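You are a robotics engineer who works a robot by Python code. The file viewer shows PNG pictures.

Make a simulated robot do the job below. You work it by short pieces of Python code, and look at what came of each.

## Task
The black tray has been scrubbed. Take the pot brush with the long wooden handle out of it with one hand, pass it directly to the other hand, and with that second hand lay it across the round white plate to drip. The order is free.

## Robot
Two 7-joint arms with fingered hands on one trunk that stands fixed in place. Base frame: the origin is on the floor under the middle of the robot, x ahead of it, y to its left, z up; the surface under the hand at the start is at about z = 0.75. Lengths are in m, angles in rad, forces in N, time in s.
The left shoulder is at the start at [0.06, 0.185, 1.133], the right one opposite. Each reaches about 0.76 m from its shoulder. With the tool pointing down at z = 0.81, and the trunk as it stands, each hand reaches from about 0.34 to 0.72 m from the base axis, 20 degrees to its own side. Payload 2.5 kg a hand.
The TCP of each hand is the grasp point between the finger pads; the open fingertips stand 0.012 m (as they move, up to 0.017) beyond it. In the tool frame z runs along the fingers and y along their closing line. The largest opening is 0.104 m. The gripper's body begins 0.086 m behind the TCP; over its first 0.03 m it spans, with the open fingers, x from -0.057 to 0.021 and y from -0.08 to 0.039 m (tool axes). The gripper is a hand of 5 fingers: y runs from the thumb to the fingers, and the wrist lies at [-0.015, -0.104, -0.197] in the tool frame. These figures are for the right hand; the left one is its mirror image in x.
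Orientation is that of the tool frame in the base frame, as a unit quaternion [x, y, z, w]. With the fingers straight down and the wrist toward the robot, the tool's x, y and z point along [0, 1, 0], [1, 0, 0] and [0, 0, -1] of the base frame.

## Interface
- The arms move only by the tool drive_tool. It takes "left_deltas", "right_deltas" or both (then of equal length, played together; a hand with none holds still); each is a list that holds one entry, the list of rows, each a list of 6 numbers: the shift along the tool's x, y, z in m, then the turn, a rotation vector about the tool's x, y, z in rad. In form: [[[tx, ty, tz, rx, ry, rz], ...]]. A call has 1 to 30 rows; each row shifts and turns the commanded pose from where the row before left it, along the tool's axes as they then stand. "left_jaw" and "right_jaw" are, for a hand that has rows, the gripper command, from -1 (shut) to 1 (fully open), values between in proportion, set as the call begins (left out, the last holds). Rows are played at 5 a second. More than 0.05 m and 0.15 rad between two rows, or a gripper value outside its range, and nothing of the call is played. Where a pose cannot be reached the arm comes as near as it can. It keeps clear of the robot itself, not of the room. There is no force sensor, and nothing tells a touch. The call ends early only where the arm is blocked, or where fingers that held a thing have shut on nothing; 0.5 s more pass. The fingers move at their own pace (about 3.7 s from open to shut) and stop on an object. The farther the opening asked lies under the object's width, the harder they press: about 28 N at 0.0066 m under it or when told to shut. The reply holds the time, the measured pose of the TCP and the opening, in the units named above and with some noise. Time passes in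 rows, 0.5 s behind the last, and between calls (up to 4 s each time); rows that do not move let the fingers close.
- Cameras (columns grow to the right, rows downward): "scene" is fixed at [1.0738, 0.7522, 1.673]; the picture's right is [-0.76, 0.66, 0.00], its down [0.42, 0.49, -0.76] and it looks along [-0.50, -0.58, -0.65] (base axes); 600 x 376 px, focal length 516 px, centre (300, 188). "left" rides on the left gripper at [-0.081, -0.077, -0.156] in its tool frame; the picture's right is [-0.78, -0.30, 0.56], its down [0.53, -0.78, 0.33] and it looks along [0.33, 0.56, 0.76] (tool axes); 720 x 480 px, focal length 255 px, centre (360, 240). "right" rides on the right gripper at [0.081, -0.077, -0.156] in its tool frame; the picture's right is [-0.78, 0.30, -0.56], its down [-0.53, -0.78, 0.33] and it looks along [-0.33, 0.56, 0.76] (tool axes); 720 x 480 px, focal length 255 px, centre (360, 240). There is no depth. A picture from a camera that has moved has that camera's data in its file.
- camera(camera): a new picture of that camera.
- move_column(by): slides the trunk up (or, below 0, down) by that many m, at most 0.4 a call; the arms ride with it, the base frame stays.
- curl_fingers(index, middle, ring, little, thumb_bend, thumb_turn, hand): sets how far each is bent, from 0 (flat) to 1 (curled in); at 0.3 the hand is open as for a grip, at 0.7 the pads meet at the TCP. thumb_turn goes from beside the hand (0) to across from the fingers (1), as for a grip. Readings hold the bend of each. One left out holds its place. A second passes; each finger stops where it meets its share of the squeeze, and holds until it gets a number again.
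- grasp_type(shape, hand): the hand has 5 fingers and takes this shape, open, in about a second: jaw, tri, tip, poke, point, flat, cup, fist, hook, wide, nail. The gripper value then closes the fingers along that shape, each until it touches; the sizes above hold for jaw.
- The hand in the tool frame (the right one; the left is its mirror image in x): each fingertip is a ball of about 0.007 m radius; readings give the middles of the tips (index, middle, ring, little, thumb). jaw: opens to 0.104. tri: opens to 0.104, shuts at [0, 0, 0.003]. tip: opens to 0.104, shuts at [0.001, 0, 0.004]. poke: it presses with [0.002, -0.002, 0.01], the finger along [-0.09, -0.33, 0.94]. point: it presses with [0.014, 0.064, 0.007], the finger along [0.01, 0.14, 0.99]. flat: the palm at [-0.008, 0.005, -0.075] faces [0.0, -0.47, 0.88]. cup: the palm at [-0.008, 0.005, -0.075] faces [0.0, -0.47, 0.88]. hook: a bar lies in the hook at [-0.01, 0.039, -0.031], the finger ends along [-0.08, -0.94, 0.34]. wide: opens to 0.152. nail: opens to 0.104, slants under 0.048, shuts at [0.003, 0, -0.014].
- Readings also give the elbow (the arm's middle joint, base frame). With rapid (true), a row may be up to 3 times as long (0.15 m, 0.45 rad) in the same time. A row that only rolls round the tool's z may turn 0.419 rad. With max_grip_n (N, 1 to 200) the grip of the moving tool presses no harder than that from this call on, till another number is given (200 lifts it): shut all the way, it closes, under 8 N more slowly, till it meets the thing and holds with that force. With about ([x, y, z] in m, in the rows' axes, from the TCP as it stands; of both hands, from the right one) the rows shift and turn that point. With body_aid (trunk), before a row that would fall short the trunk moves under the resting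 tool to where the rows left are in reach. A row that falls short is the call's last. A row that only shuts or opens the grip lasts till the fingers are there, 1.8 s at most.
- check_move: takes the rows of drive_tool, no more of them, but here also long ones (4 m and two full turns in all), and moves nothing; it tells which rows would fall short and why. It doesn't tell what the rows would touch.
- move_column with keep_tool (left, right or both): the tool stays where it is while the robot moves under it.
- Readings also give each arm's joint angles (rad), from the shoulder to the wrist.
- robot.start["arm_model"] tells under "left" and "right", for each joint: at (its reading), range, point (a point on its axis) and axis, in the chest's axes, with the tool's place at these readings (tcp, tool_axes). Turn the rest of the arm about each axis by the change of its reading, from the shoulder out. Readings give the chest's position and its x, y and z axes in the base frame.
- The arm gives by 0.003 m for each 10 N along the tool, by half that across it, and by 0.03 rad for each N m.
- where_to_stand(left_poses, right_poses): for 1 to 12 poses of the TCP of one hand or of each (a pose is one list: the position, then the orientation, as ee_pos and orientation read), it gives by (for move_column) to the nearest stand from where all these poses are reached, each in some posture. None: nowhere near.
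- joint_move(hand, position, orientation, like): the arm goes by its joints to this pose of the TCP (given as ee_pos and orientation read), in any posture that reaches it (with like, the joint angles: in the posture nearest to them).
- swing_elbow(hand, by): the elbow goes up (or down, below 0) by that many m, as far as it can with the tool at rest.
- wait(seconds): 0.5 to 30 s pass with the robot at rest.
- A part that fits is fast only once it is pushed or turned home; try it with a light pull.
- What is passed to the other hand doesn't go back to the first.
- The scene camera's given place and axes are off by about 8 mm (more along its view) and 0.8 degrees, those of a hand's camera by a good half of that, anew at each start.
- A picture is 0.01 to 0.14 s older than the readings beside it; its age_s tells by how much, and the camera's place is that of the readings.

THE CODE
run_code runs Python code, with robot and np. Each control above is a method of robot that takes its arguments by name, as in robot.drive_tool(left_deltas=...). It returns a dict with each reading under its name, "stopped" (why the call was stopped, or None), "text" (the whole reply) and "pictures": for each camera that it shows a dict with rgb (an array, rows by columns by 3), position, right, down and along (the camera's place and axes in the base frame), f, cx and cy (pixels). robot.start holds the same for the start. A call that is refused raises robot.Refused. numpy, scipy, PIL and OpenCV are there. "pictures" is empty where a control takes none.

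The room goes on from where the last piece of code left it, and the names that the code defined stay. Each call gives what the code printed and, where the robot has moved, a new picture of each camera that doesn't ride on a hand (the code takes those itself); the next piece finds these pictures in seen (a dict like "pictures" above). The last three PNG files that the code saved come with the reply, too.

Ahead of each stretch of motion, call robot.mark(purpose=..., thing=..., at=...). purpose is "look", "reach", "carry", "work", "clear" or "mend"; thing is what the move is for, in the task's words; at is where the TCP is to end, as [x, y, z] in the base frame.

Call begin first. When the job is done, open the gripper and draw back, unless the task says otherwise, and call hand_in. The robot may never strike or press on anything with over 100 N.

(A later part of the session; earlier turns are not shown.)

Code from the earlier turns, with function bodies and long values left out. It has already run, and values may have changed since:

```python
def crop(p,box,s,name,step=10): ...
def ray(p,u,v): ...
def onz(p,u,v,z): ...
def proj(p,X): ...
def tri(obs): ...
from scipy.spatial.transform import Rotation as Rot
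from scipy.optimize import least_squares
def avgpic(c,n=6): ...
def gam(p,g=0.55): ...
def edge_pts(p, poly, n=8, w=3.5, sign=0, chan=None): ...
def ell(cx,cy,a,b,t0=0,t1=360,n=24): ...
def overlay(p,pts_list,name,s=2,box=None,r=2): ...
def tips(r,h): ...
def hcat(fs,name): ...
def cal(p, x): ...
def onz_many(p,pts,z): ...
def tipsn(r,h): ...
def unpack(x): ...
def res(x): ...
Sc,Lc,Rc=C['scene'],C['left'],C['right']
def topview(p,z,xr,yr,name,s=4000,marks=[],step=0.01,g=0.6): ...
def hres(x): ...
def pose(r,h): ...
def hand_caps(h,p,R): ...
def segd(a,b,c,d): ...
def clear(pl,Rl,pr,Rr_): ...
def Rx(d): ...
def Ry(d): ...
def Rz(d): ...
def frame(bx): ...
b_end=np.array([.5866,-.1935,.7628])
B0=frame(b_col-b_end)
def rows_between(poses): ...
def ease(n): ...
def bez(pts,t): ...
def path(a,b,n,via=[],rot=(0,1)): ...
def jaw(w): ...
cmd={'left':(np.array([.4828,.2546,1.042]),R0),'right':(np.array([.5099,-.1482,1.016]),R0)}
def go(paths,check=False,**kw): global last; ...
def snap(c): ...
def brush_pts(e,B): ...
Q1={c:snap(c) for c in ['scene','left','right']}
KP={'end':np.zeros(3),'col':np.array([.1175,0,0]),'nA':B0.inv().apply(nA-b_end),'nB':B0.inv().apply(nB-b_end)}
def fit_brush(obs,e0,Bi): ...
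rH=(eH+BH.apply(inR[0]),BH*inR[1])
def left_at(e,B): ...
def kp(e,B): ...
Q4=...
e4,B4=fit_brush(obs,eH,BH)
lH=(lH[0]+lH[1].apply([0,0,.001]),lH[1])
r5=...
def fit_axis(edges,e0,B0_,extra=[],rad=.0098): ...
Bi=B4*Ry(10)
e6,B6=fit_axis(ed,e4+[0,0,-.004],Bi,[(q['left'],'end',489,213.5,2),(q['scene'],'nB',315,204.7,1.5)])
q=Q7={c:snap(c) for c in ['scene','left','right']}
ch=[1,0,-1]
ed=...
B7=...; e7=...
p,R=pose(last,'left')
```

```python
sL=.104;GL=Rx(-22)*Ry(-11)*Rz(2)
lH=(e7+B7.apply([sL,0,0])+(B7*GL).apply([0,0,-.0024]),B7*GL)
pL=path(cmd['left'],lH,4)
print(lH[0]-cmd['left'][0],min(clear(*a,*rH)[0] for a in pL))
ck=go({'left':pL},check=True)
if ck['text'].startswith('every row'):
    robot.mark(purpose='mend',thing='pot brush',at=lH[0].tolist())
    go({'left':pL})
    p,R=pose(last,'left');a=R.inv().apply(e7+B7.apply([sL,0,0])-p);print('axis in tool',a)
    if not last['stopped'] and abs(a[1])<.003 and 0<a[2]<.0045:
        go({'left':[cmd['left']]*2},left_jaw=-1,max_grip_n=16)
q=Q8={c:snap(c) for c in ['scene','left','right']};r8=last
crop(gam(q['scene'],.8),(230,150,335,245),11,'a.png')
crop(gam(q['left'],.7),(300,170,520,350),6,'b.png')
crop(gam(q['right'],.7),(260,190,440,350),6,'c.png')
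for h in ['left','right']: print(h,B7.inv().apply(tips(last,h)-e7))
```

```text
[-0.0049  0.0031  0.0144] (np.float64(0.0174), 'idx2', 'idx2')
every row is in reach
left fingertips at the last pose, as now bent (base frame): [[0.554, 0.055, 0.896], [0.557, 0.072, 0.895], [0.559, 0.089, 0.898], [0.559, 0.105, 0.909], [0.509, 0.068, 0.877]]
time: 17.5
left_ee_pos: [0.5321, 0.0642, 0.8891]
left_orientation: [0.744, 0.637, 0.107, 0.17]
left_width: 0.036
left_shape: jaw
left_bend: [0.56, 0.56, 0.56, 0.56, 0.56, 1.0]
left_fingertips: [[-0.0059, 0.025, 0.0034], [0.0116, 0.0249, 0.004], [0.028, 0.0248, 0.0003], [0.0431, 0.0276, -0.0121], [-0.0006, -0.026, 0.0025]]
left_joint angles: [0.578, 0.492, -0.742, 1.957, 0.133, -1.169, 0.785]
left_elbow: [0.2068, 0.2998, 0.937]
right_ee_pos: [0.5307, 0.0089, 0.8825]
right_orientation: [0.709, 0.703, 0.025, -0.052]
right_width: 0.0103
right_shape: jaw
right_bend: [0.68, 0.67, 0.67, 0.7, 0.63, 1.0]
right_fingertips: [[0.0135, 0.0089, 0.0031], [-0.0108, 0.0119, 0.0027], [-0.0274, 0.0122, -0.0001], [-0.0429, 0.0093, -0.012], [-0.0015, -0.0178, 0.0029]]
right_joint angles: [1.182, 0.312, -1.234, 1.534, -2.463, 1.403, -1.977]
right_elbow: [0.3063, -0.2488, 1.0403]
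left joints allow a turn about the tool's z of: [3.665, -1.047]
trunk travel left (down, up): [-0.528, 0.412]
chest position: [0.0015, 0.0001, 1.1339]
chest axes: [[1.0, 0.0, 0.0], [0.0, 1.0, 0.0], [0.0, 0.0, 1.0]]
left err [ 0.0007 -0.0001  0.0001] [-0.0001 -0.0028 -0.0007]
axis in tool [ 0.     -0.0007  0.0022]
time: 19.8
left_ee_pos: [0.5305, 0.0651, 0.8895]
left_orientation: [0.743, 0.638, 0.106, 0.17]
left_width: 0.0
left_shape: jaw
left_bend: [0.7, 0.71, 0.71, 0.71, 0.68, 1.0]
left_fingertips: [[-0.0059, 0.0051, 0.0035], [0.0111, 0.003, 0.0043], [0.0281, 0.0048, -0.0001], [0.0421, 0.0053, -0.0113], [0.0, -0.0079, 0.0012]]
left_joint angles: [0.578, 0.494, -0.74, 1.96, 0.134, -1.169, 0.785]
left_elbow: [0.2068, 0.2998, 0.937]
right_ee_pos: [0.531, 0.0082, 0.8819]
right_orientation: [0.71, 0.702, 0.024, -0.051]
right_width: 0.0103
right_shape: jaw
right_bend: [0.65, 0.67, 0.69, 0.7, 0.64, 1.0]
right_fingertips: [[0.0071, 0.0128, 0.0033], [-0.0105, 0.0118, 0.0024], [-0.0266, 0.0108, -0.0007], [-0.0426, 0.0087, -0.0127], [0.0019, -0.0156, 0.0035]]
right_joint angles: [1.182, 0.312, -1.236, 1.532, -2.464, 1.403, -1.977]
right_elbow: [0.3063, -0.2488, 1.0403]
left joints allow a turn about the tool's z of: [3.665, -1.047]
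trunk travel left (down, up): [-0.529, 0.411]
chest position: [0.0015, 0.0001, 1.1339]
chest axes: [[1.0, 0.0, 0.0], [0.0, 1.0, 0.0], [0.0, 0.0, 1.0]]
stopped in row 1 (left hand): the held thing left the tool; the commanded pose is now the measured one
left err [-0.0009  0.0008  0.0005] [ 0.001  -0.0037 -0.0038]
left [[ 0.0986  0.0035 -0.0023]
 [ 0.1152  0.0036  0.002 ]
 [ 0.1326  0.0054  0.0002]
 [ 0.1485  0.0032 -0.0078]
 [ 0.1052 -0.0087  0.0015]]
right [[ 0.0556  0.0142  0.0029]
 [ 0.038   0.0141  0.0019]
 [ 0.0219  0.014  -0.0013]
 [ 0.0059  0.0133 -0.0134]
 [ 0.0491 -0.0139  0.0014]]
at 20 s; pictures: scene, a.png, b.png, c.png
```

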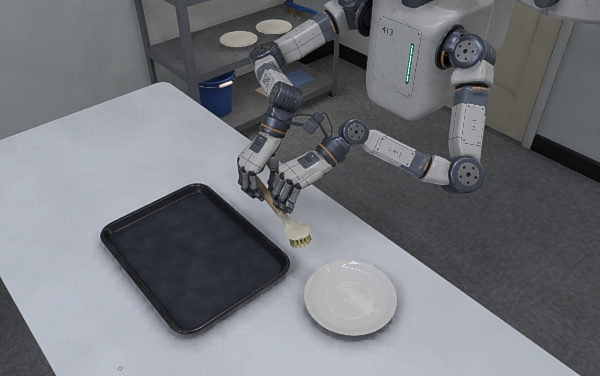

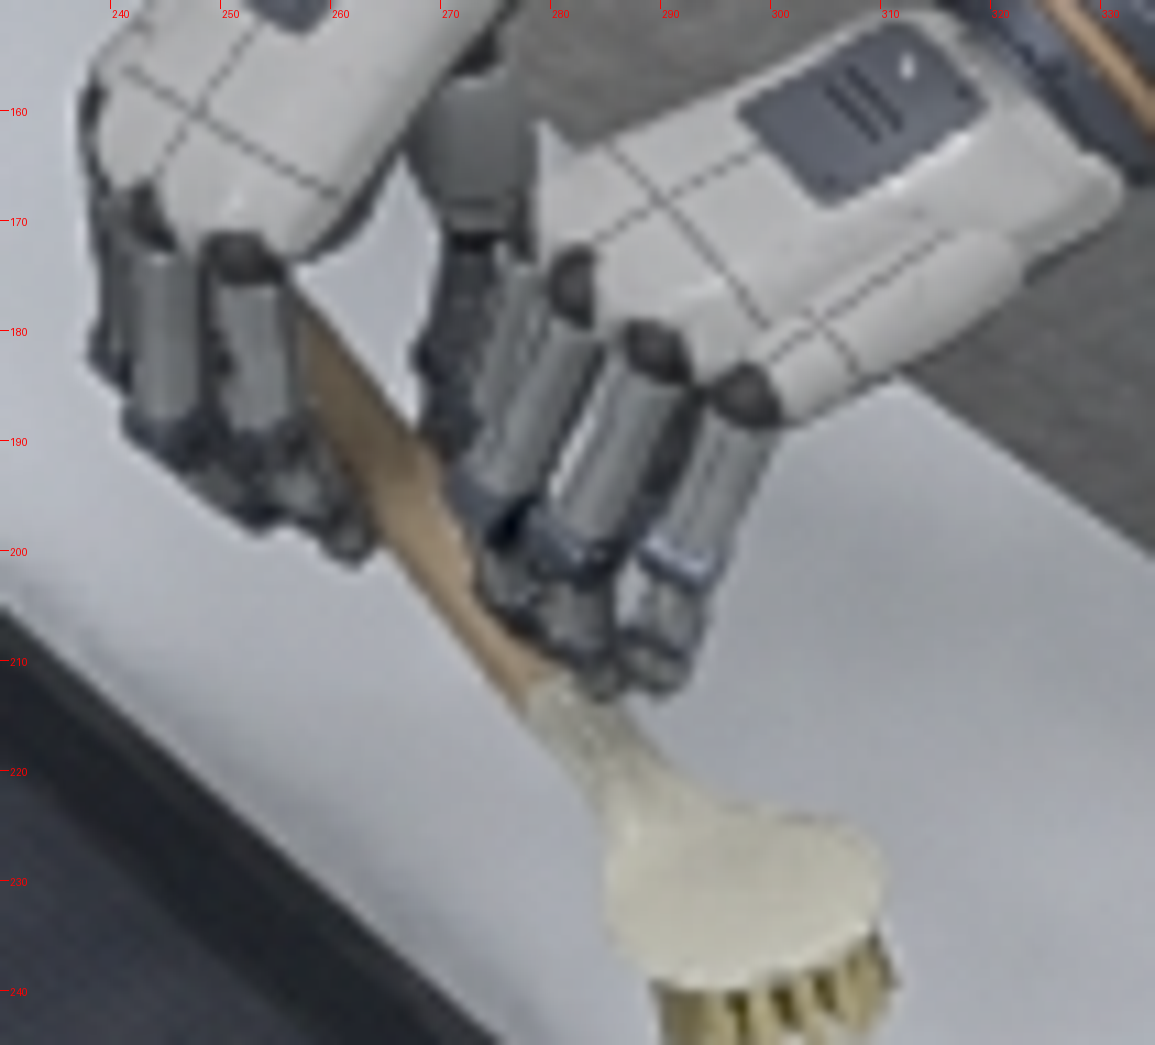

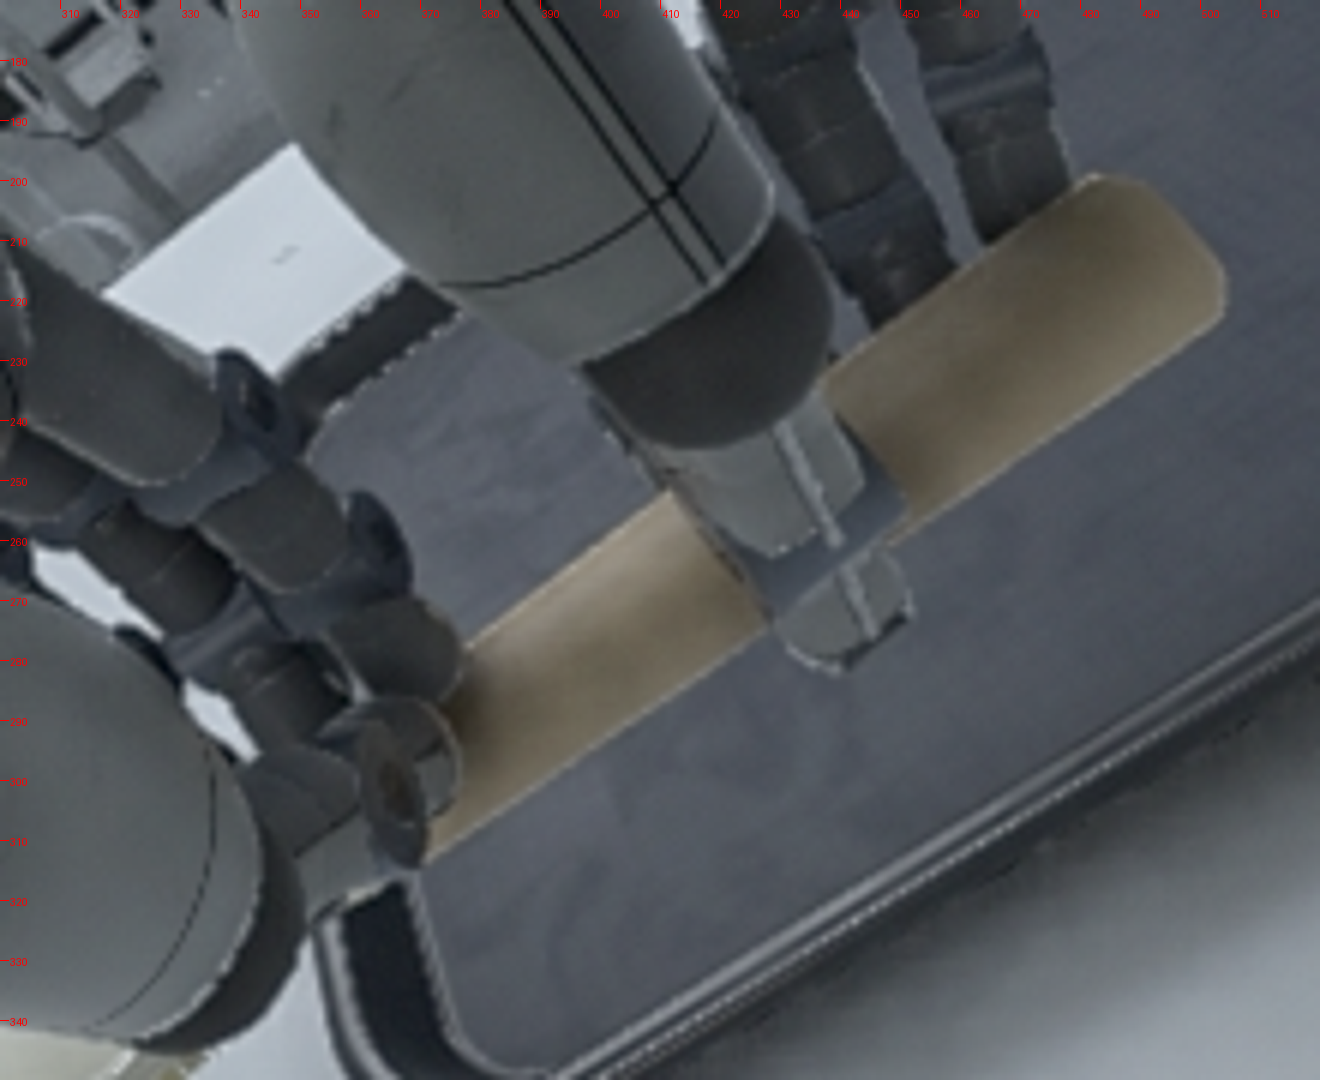

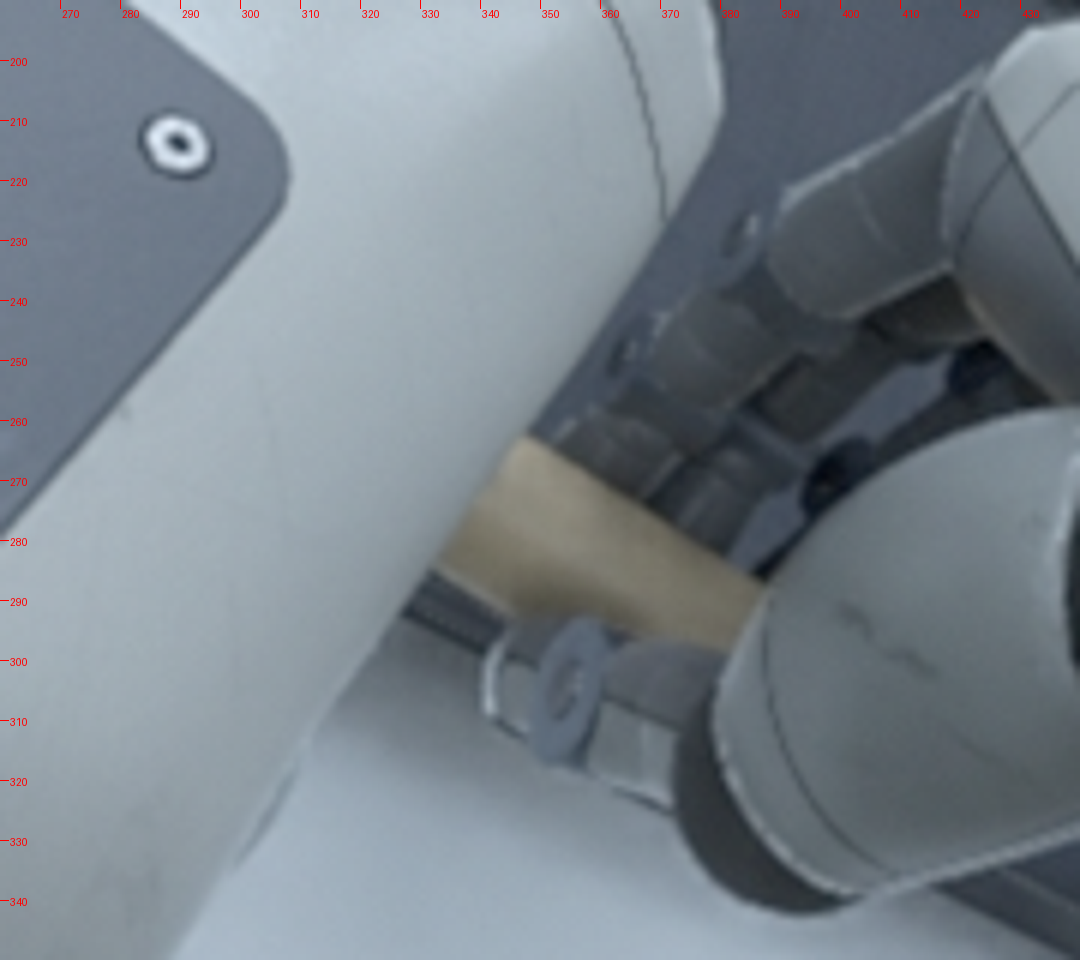

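```python
q={c:snap(c) for c in ['scene','left','right']}
ed=[(q['left'],edge_pts(q['left'],x,chan=ch)) for x in [[(380,275.5),(410,253)],[(375,311.5),(425,276.5)],[(454,257),(500,225.5)],[(440,230),(477,202)]]]+[(q['right'],edge_pts(q['right'],x,chan=ch,n=4)) for x in [[(350,264.5),(385,286.5)],[(334,285),(344,291.5)]]]
e8,B8=fit_axis(ed,e4,B4*Ry(-4),[(q['left'],'end',495.5,209.5,2),(q['scene'],'col',281,213.5,.7),(q['scene'],'nB',309.7,229.5,1.5)],rad=.01)
print(kp(e8,B8),(B4.inv()*B8).as_euler('XYZ',degrees=True))
for h in ['left','right']: print(h,B8.inv().apply(tips(last,h)-e8))
p,R=pose(last,'left');print(R.inv().apply(e8+B8.apply([.104,0,0])-p),(B8.inv()*R).as_euler('XYZ',degrees=True))
for c,nm,s,box in [('scene','a',8,(220,140,350,260)),('left','b',2,None)]:
    overlay(gam(q[c],.8),[proj(q[c],kp(e8,B8)),proj(q[c],tips(last,'left')),proj(q[c],tips(last,'right'))],nm+'.png',s,box)
for sL in (.102,):
 for pit,tl in [(-22,10),(-20,10),(-18,10),(-18,12),(-16,12)]:
    G=Rx(pit)*Ry(-tl)*Rz(2)
    t=(e8+B8.apply([sL,0,0]),B8*G)
    print(sL,pit,tl,[(float(a),b,c) for a,b,c in clear(*t,*pose(last,'right')) if not(b.startswith('idx') and c.startswith('idx'))][:3],clear(*t,*pose(last,'right'))[0][0])
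```

```text
res [ 0.  -0.   0.   0.1  0.1  0.2  0.2  0.2  0.1  0.1  0.1  0.2  0.1  0.3
  0.3  0.3  0.4  0.4  0.4  0.5  0.4  0.5  0.5  0.4  0.3  0.5  0.4  0.5
  0.4  0.5  0.2  0.6  0.5  0.2  0.1 -0.1  0.  -0.3  0.  -0.  -0.2 -0.2
 -0.1 -1.   0.4  3. ]
[[ 0.5248 -0.0406  0.885 ]
 [ 0.5388  0.075   0.8694]
 [ 0.561   0.1742  0.8828]
 [ 0.5429  0.177   0.8823]] [ 0.0706 -8.2857  1.8775]
left [[ 0.098  -0.001  -0.0168]
 [ 0.1152 -0.0019 -0.0165]
 [ 0.1317 -0.0011 -0.0225]
 [ 0.1451 -0.0042 -0.0341]
 [ 0.1047 -0.0136 -0.0146]]
right [[ 0.0583  0.0121 -0.0014]
 [ 0.0409  0.013   0.0019]
 [ 0.0246  0.0139  0.0027]
 [ 0.0061  0.0142 -0.0053]
 [ 0.05   -0.0156 -0.0011]]
[-0.0011 -0.0006  0.0197] [-21.8059   2.9615   3.9068]
0.102 -22 10 [(0.0319, 'idx1', 'palm1'), (0.0344, 'idx2', 'palm1'), (0.0378, 'thumb1', 'thumb1')] 0.0171
0.102 -20 10 [(0.0319, 'idx1', 'palm1'), (0.035, 'idx2', 'palm1'), (0.037, 'palm1', 'palm1')] 0.017
0.102 -18 10 [(0.0319, 'idx1', 'palm1'), (0.0325, 'cam', 'wrist'), (0.0358, 'idx2', 'palm1')] 0.0169
0.102 -18 12 [(0.0334, 'idx1', 'palm1'), (0.0335, 'cam', 'cam'), (0.0366, 'cam', 'wrist')] 0.0167
0.102 -16 12 [(0.027, 'cam', 'cam'), (0.032, 'cam', 'wrist'), (0.0335, 'idx1', 'palm1')] 0.0167
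at 20 s; pictures: a.png, b.png
```

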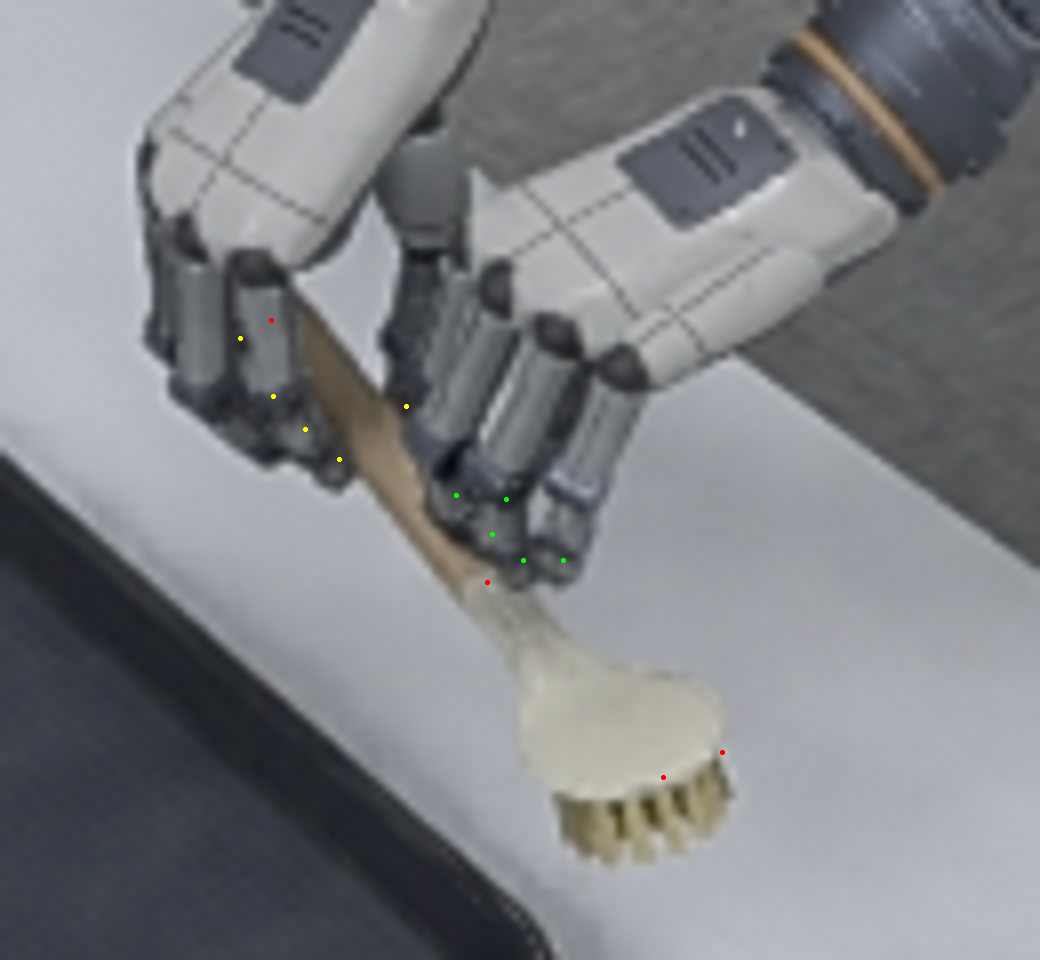

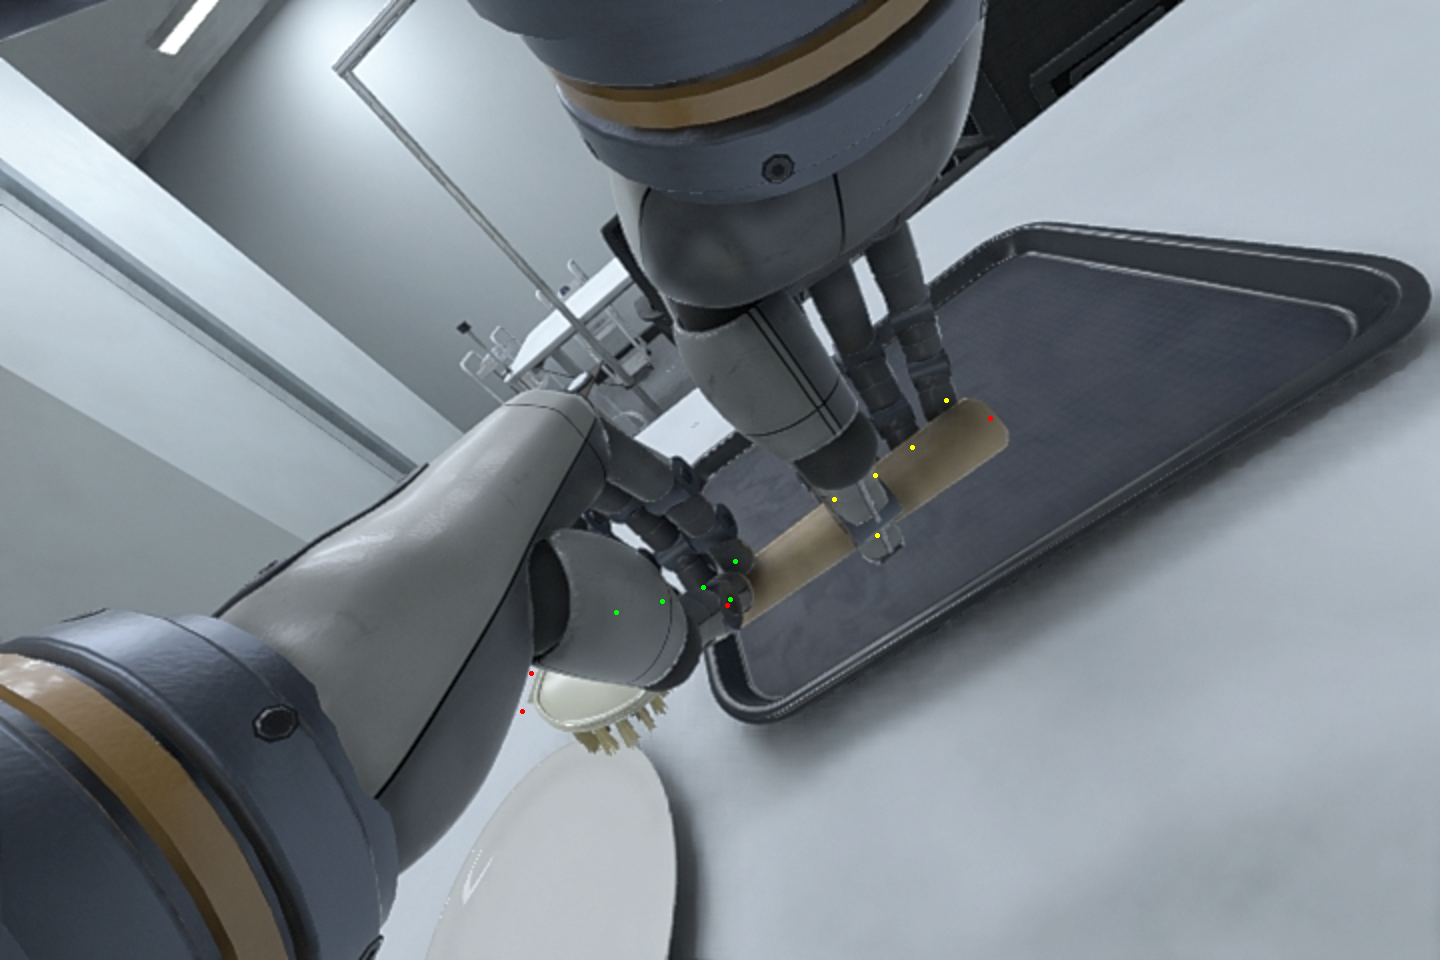

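```python
e8,B8=fit_axis(ed,e8,B8,[(q['left'],'end',495.5,209.5,2),(q['left'],'nB',265.5,349,2),(q['scene'],'col',281,213,.7),(q['scene'],'nB',309.7,229.5,1.)],rad=.01)
print(kp(e8,B8),(B4.inv()*B8).as_euler('XYZ',degrees=True))
piv=e8+B8.apply([.05,0,0]);Bp=B8*Ry(2)*Rz(-1);ep=piv-Bp.apply([.05,0,0])   # expect a little spring-back
sL=.103;GL=Rx(-18)*Ry(-11)*Rz(2)
lH=(ep+Bp.apply([sL,0,0])+(Bp*GL).apply([0,0,.001]),Bp*GL)
pL=[cmd['left']]+path(cmd['left'],lH,5)
print(lH[0]-cmd['left'][0],clear(*lH,*pose(last,'right'))[:7])
ck=go({'left':pL},check=True)
if ck['text'].startswith('every row') and min(clear(*a,*rH)[0] for a in pL)[0]>.014:
    robot.mark(purpose='mend',thing='pot brush',at=lH[0].tolist())
    go({'left':pL},left_jaw=jaw(.038))
    q=Q9={c:snap(c) for c in ['scene','left','right']};r9=last
    crop(gam(q['scene'],.8),(230,160,335,255),11,'a.png')
    crop(gam(q['left'],.7),(240,170,530,400),5,'b.png')
    crop(gam(q['right'],.7),(240,190,440,350),6,'c.png')
```

```text
res [ 0.  -0.1  0.   0.1  0.1  0.1  0.2  0.2  0.2  0.2  0.2  0.3  0.2  0.4
  0.4  0.3  0.4  0.4  0.4  0.4  0.3  0.5  0.5  0.3  0.3  0.4  0.4  0.5
  0.4  0.5  0.2  0.5  0.5  0.3  0.2  0.1  0.1 -0.3  0.  -0.1  0.3 -0.6
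 -1.   2.7 -0.7 -0.2 -0.3  5.2]
[[ 0.5239 -0.041   0.8858]
 [ 0.5394  0.0742  0.869 ]
 [ 0.5628  0.1733  0.8813]
 [ 0.5447  0.1762  0.8808]] [ 0.0947 -8.8969  2.5897]
[ 0.0063 -0.0051 -0.0175] [(np.float64(0.017), 'idx2', 'idx2'), (np.float64(0.0216), 'idx1', 'idx1'), (np.float64(0.0219), 'idx2', 'idx1'), (np.float64(0.0234), 'idx1', 'idx2'), (np.float64(0.0316), 'idx1', 'palm1'), (np.float64(0.0319), 'cam', 'wrist'), (np.float64(0.0353), 'idx2', 'palm1')]
every row is in reach
left fingertips at the last pose, as now bent (base frame): [[0.542, 0.052, 0.872], [0.544, 0.068, 0.867], [0.547, 0.086, 0.866], [0.547, 0.104, 0.873], [0.53, 0.06, 0.868]]
time: 21.9
left_ee_pos: [0.5373, 0.0602, 0.8727]
left_orientation: [0.745, 0.629, 0.004, 0.221]
left_width: 0.0393
left_shape: jaw
left_bend: [0.55, 0.56, 0.55, 0.55, 0.54, 1.0]
left_fingertips: [[-0.0061, 0.0258, 0.004], [0.0102, 0.0261, 0.0036], [0.028, 0.0258, -0.0003], [0.0439, 0.0274, -0.0117], [-0.0002, -0.0278, 0.0031]]
left_joint angles: [0.541, 0.538, -0.667, 1.854, 0.387, -0.955, 0.761]
left_elbow: [0.1986, 0.3146, 0.9398]
right_ee_pos: [0.5309, 0.0087, 0.8817]
right_orientation: [0.71, 0.702, 0.025, -0.052]
right_width: 0.0099
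right_shape: jaw
right_bend: [0.66, 0.67, 0.68, 0.7, 0.64, 1.0]
right_fingertips: [[0.0071, 0.0128, 0.0033], [-0.0105, 0.0118, 0.0024], [-0.028, 0.0106, -0.0013], [-0.0417, 0.009, -0.0119], [0.0007, -0.0163, 0.0025]]
right_joint angles: [1.18, 0.314, -1.234, 1.534, -2.464, 1.4, -1.977]
right_elbow: [0.3062, -0.2527, 1.0409]
left joints allow a turn about the tool's z of: [3.142, -1.222]
trunk travel left (down, up): [-0.529, 0.411]
chest position: [0.0015, 0.0001, 1.1339]
chest axes: [[1.0, 0.0, 0.0], [0.0, 1.0, 0.0], [0.0, 0.0, 1.0]]
left err [0.0005 0.0002 0.0007] [-0.001   0.0016  0.0048]
at 22 s; pictures: scene, a.png, b.png, c.png
```

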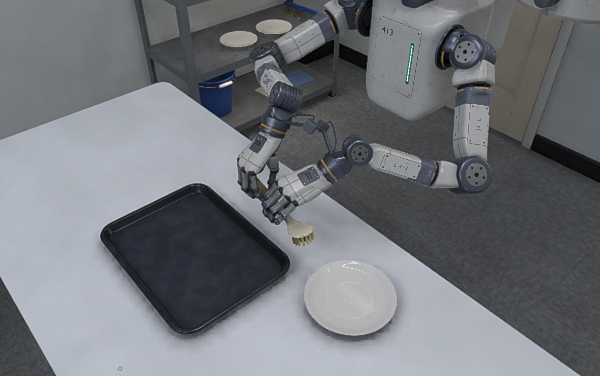

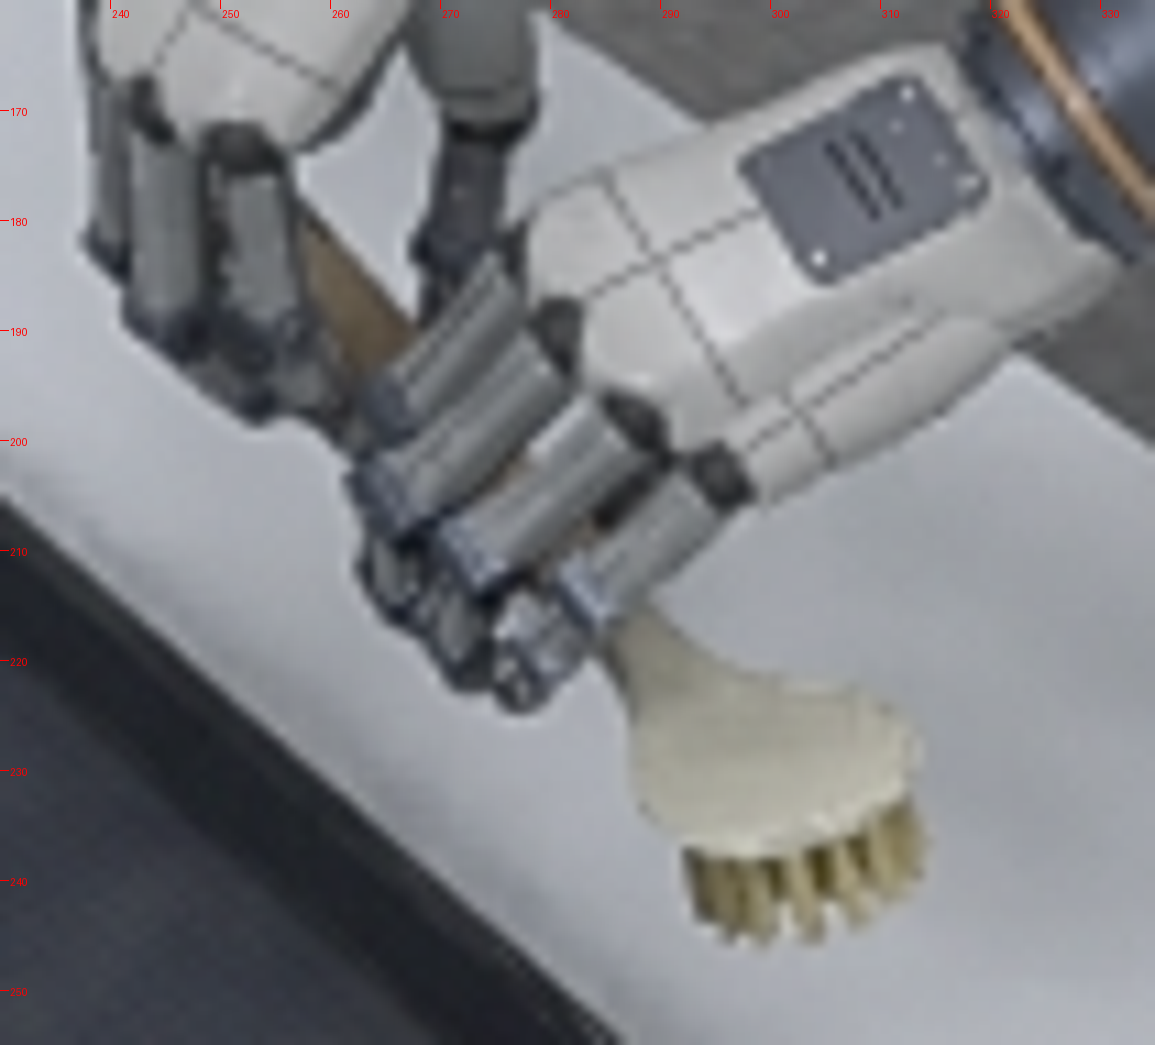

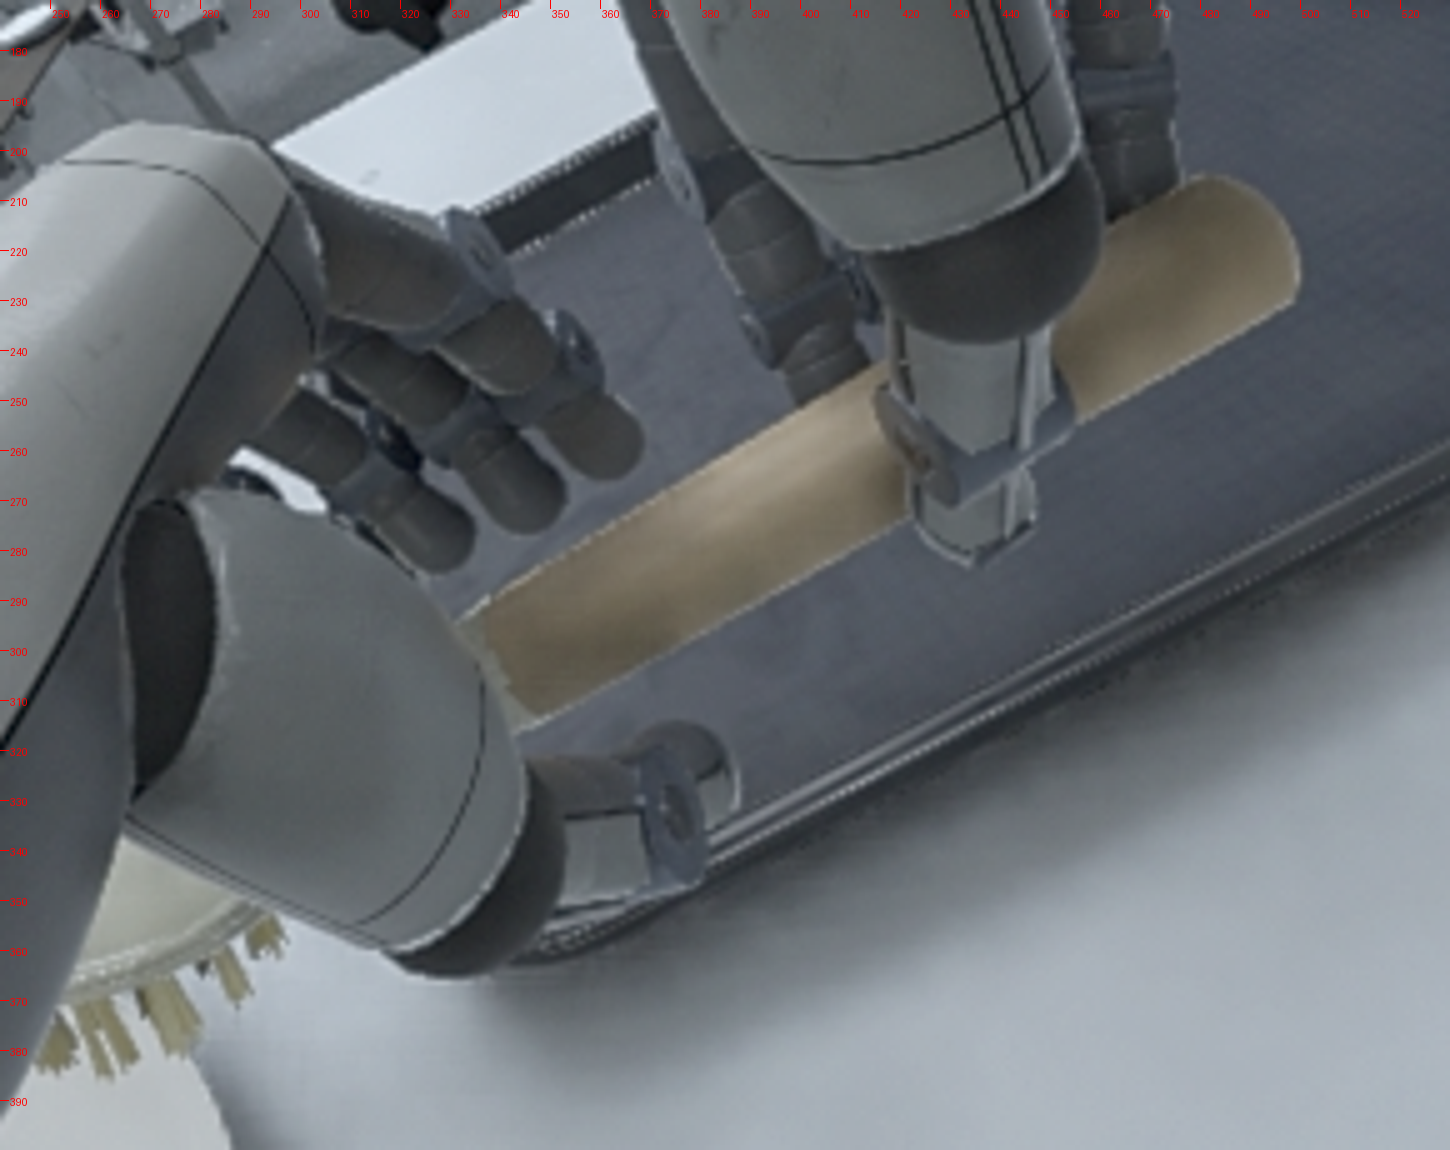

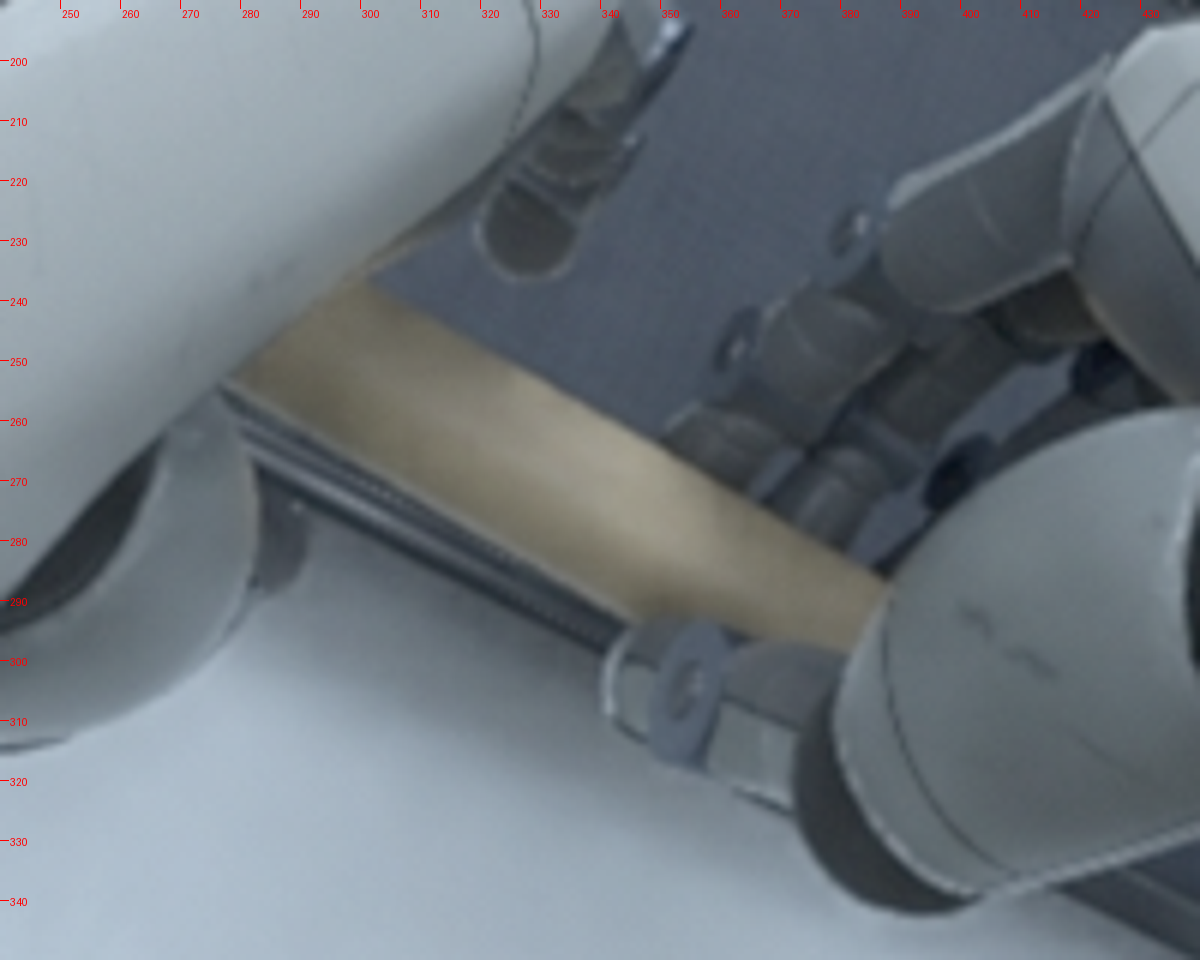

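```python
def head_pts(hm):
    s0,h0,al,a,b,t=hm;th=np.linspace(0,2*np.pi,80,endpoint=False)
    u=np.array([np.cos(al),0,-np.sin(al)]);nn=np.array([np.sin(al),0,np.cos(al)])
    X=np.array([s0,0,h0])+np.outer(a*np.cos(th),u)+np.outer(b*np.sin(th),[0,1,0])
    return np.vstack([X+nn*t/2,X-nn*t/2])
ang=np.linspace(0,2*np.pi,360,endpoint=False);DIRS=np.stack([np.cos(ang),np.sin(ang)])
def sdist(uv,pts): return (np.asarray(pts)@DIRS-(uv@DIRS).max(0)).max(1)
def cp(pts,o,s): return np.array(pts)/s+o
hobs=[(Sc,cp([(469,640),(475,660),(510,672),(560,668),(620,652),(680,625),(703,598),(660,558),(620,556)],(170,175),10)),
(Lc,cp([(205,555),(250,520),(320,512),(390,518),(530,650),(480,695),(400,717),(320,710),(255,683)],(520,60),7)),
(Q1['right'],cp([(345,350),(390,354),(430,374),(460,405),(420,506),(380,503),(340,487),(305,455),(291,415)],(0,0),2)),
(Rc,cp([(270,118),(330,135),(385,190),(417,260),(152,240),(168,310),(210,365),(275,405)],(190,165),7))]
sm=least_squares(lambda hm:np.concatenate([sdist(proj(p,b_end+B0.apply(head_pts(hm))),x) for p,x in hobs]),[.188,-.01,.45,.031,.027,.006],x_scale=[.01,.01,.1,.01,.01,.01]);HM=sm.x;print(HM,sm.fun.round(1))
def fit_full(edges,heads,e0,B0_,extra=[],rad=.0102):
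    hp=head_pts(HM)
    def f(x):
        B=B0_*Rot.from_rotvec(x[3:]);e=e0+x[:3];u=B.apply([1,0,0]);r=[x[3]/.15]
        for p,pts in edges:
            for uv in pts:
                o,d=ray(p,*uv);n=np.cross(u,d);n/=np.linalg.norm(n);r.append((abs((e-o)@n)-rad)/.002)
        for p,pts,s in heads: r+=list(sdist(proj(p,e+B.apply(hp)),pts)/s)
        for p,k,uu,vv,s in extra: r+=list((proj(p,e+B.apply(KP[k]))-[uu,vv])/s)
        return np.array(r)
    s=least_squares(f,np.zeros(6),x_scale=.01,loss='soft_l1');print('res',s.fun.round(1))
    return e0+s.x[:3],B0_*Rot.from_rotvec(s.x[3:])
q=Q9
ed=[(q['left'],edge_pts(q['left'],x,chan=ch)) for x in [[(342,286),(396,253.5)],[(351,312),(417,275)],[(458,252.5),(496,231.5)],[(463,213.5),(476,207)]]]+[(q['right'],edge_pts(q['right'],x,chan=ch)) for x in [[(305,237.5),(385,286)],[(281,255.5),(343,291)]]]
hd=[(q['scene'],cp([(632,770),(642,810),(680,843),(740,857),(810,846),(870,823),(908,790),(919,745),(900,712),(850,690),(800,680)],(230,160),11),1),(q['left'],cp([(70,998),(130,983),(200,955),(260,920)],(240,170),5),2.5)]
e9,B9=fit_full(ed,hd,ep,Bp,[(q['left'],'end',491.5,217,2),(q['left'],'col',341.5,301.5,1.5)])
print(kp(e9,B9),(B4.inv()*B9).as_euler('XYZ',degrees=True))
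def report(e,B,r):
    F=frame(B.apply([1,0,0]))
    print('right',F.inv().apply(tips(r,'right')-e))
    p,R=pose(r,'left');an=(F.inv()*R).as_euler('XYZ',degrees=True)
    print('left (rolled)',(F*Rx(an[0])).inv().apply(tips(r,'left')-e),an,'roll of brush',(F.inv()*B).as_euler('XYZ',degrees=True)[0])
    u=B.apply([1,0,0]);print('axis in tool',R.inv().apply(e+u*((p-e)@u)-p),(p-e)@u)
report(e9,B9,r9)
X,_=tri([(q['left'],360.5,257.5),(q['right'],327.5,228.5)]);print('L index vis',X,tips(r9,'left')[0],_)
print(proj(q['scene'],tips(r9,'left')),proj(q['left'],tips(r9,'left')),proj(q['right'],tips(r9,'left')))
q2={c:snap(c) for c in q};print([np.abs(q2[c]['rgb'].astype(int)-q[c]['rgb']).mean() for c in q])
# the two earlier tries, with the same method
q=Q7
ed7=[(q['left'],edge_pts(q['left'],x,chan=ch)) for x in [[(342,273.5),(397,249)],[(346,303.5),(418,273.5)],[(450,259.5),(496,239)],[(460,221.5),(480,213)]]]+[(q['right'],edge_pts(q['right'],x,chan=ch)) for x in [[(324,244.5),(383,286.5)],[(302,263.5),(344,291.5)]]]
hd7=[(q['scene'],cp([(649,770),(660,800),(705,815),(770,803),(850,768),(905,730),(921,700),(880,672),(820,678)],(230,150),11),1)]
e7b,B7b=fit_full(ed7,hd7,e7,B7,[(q['left'],'end',494.5,224.5,2),(q['left'],'col',334.5,294,1.5)]);report(e7b,B7b,r8)
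q=Q4
hd4=[(q['scene'],cp([(572,730),(583,768),(625,798),(690,804),(760,785),(830,742),(853,700),(835,663),(780,649),(720,648)],(235,160),11),1)]
ed4=[(q['left'],edge_pts(q['left'],x,chan=ch)) for x in [[(380,273.5),(428,251)],[(388,293),(444,270)],[(474,257),(509,242)]]]+[(q['right'],edge_pts(q['right'],x,chan=ch)) for x in [[(304,232),(385,287)],[(281,250),(343,290)]]]
e4b,B4b=fit_full(ed4,hd4,e4,B4,[(q['scene'],'col',281.6,210.2,.7),(q['left'],'col',380,285.5,1.5),(q['left'],'end',507,231,2),(q['right'],'col',284.5,238,1.5)]);report(e4b,B4b,r5)
```

```text
[ 0.1859 -0.0109  0.5216  0.0328  0.0267  0.0067] [-0.   0.   0.1  0.3  0.3  0.4  0.3  0.1  0.7  0.9  0.5 -0.6 -0.7 -0.
 -0.2  0.1  0.3  0.   0.3  0.2  0.  -0.3  0.5  0.   0.  -0.2 -1.7  1.3
  1.1  0.2 -0.2  0.3  0.3 -0.2 -0.4]
res [ 0.5 -0.4 -0.5 -0.4 -0.3 -0.3 -0.2 -0.2 -0.1  0.   0.1  0.   0.1  0.1
  0.1  0.1  0.1 -0.  -0.  -0.  -0.  -0.  -0.1 -0.1 -0.2  0.3  0.2  0.1
  0.1  0.1  0.1  0.1  0.1 -0.5 -0.4 -0.2 -0.1 -0.1  0.1  0.1  0.2  0.1
 -0.1 -0.  -0.1 -0.2 -0.2 -0.3 -0.3 -0.7 -0.6 -0.4 -0.  -0.1  0.1  0.2
  0.5 -0.2 -0.9 -0.6 -1.  -0.9 -0.6  0.  -0.5  0.  -0.   0.1]
[[ 0.5222 -0.0391  0.8886]
 [ 0.5355  0.0765  0.872 ]
 [ 0.559   0.1755  0.8837]
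 [ 0.5409  0.1784  0.8846]] [ 4.273  -8.6263  2.1667]
right [[ 0.058   0.015   0.0017]
 [ 0.0407  0.0158  0.0052]
 [ 0.0228  0.0166  0.0059]
 [ 0.0069  0.0169 -0.001 ]
 [ 0.0485 -0.0132  0.0018]]
left (rolled) [[ 0.0937  0.0284  0.0054]
 [ 0.1098  0.0295  0.0076]
 [ 0.128   0.0301  0.0066]
 [ 0.1454  0.0325 -0.0022]
 [ 0.1023 -0.0248  0.0059]] [-18.8775  -9.1588   2.8981] roll of brush 3.247770342551912
axis in tool [-0.0006 -0.0029 -0.0026] 0.10161763426355952
L index vis [0.559  0.0501 0.88  ] [0.5613 0.0503 0.8794] [array([-0.7,  1.1]), array([1.3, 0.1])]
[[265.9174 208.3808]
 [269.0717 213.9636]
 [273.4225 219.1416]
 [278.1475 221.727 ]
 [286.3795 207.4327]] [[359.0321 257.6127]
 [343.3012 267.3153]
 [324.4512 277.0983]
 [300.751  281.7656]
 [374.3902 325.3055]] [[329.3448 226.5325]
 [312.3858 215.2415]
 [292.751  201.9332]
 [273.5473 183.1653]
 [281.2747 280.0678]]
[np.float64(0.8226241134751773), np.float64(9.873276427469136), np.float64(2.6462654320987653)]
res [ 0.1 -0.2 -0.2 -0.2 -0.2 -0.1 -0.1 -0.1 -0.  -0.1 -0.1 -0.1 -0.1 -0.1
 -0.  -0.1 -0.1  0.1  0.   0.   0.   0.   0.  -0.  -0.1  0.1  0.2  0.2
  0.1  0.1  0.   0.   0.1 -0.2 -0.1 -0.1 -0.1 -0.1  0.  -0.   0.1 -0.2
 -0.2 -0.3 -0.  -0.2 -0.3 -0.3 -0.2 -0.5 -0.4  0.1  0.1 -0.5 -1.1 -0.8
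 -0.5 -0.2 -0.8 -0.1  0.4 -0.9]
right [[ 0.0555  0.0143  0.0027]
 [ 0.0378  0.0144  0.0018]
 [ 0.0217  0.0145 -0.0012]
 [ 0.0056  0.0139 -0.0132]
 [ 0.0486 -0.0137  0.0016]]
left (rolled) [[ 0.0983  0.0039 -0.0014]
 [ 0.1149  0.0022  0.0024]
 [ 0.1323  0.0044  0.0012]
 [ 0.1481  0.0052 -0.0073]
 [ 0.1048 -0.009  -0.0026]] [-22.8694 -10.43     1.3128] roll of brush 0.05732237112564803
axis in tool [0.0007 0.0011 0.0037] 0.10480842306285854
res [ 0.1 -0.   0.   0.   0.1  0.1  0.1  0.2  0.1 -0.1 -0.1 -0.1 -0.  -0.
 -0.  -0.   0.   0.1  0.   0.   0.1  0.   0.   0.  -0.  -0.   0.   0.
  0.1  0.1  0.1  0.1  0.  -0.2 -0.2 -0.1  0.  -0.2 -0.1 -0.1 -0.1 -0.9
 -0.9  0.   0.5  0.1 -0.5 -0.  -0.2 -0.4 -0.1  0.   0.1  0.6 -0.2 -0.4
 -0.5 -0.3 -0.9]
right [[ 0.054   0.0132  0.0035]
 [ 0.0422  0.0138  0.0034]
 [ 0.0258  0.0144  0.0026]
 [ 0.0057  0.0149 -0.0074]
 [ 0.0486 -0.0142  0.0008]]
left (rolled) [[ 0.0973  0.029   0.0048]
 [ 0.1132  0.0288  0.0079]
 [ 0.1312  0.0299  0.0077]
 [ 0.1465  0.0323 -0.0017]
 [ 0.1046 -0.0312  0.0055]] [-22.4886 -10.6659   1.4571] roll of brush -0.33446364498084047
axis in tool [-0.0004  0.0007 -0.0022] 0.10455252492915193
at 22 s; pictures: none, as the robot has not moved
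```

```python
q={c:snap(c) for c in ['scene','left','right']};print([np.abs(q2[c]['rgb'].astype(int)-q[c]['rgb']).mean() for c in q],q['left']['position']-Q9['left']['position'],q['left']['along']-Q9['left']['along'])
print([(q[c]['rgb'].mean(),Q9[c]['rgb'].mean()) for c in q])
crop(gam(q['scene'],.8),(230,160,335,255),11,'a.png')
crop(gam(q['left'],.7),(240,170,530,400),5,'b.png')
crop(gam(q['right'],.7),(240,190,440,350),6,'c.png')
ed=[(q['left'],edge_pts(q['left'],x,chan=ch,w=6)) for x in [[(342,286),(396,253.5)],[(351,312),(417,275)],[(458,252.5),(496,231.5)],[(463,213.5),(476,207)]]]+[(q['right'],edge_pts(q['right'],x,chan=ch,w=5)) for x in [[(305,237.5),(385,286)],[(281,255.5),(343,291)]]]
print([x.mean(0) for p,x in ed])
```

```text
[np.float64(0.8219444444444445), np.float64(3.7163396990740742), np.float64(1.909639274691358)] [0. 0. 0.] [0. 0. 0.]
[(np.float64(117.39417257683215), np.float64(117.3910815602837)), (np.float64(116.47534529320987), np.float64(110.2972337962963)), (np.float64(109.04340470679013), np.float64(113.44155092592592))]
[array([369.3094, 270.2641]), array([384.5135, 294.4159]), array([477.3083, 242.558 ]), array([469.6789, 210.6078]), array([344.9093, 261.8996]), array([311.7764, 273.6405])]
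at 22 s; pictures: a.png, b.png, c.png
```

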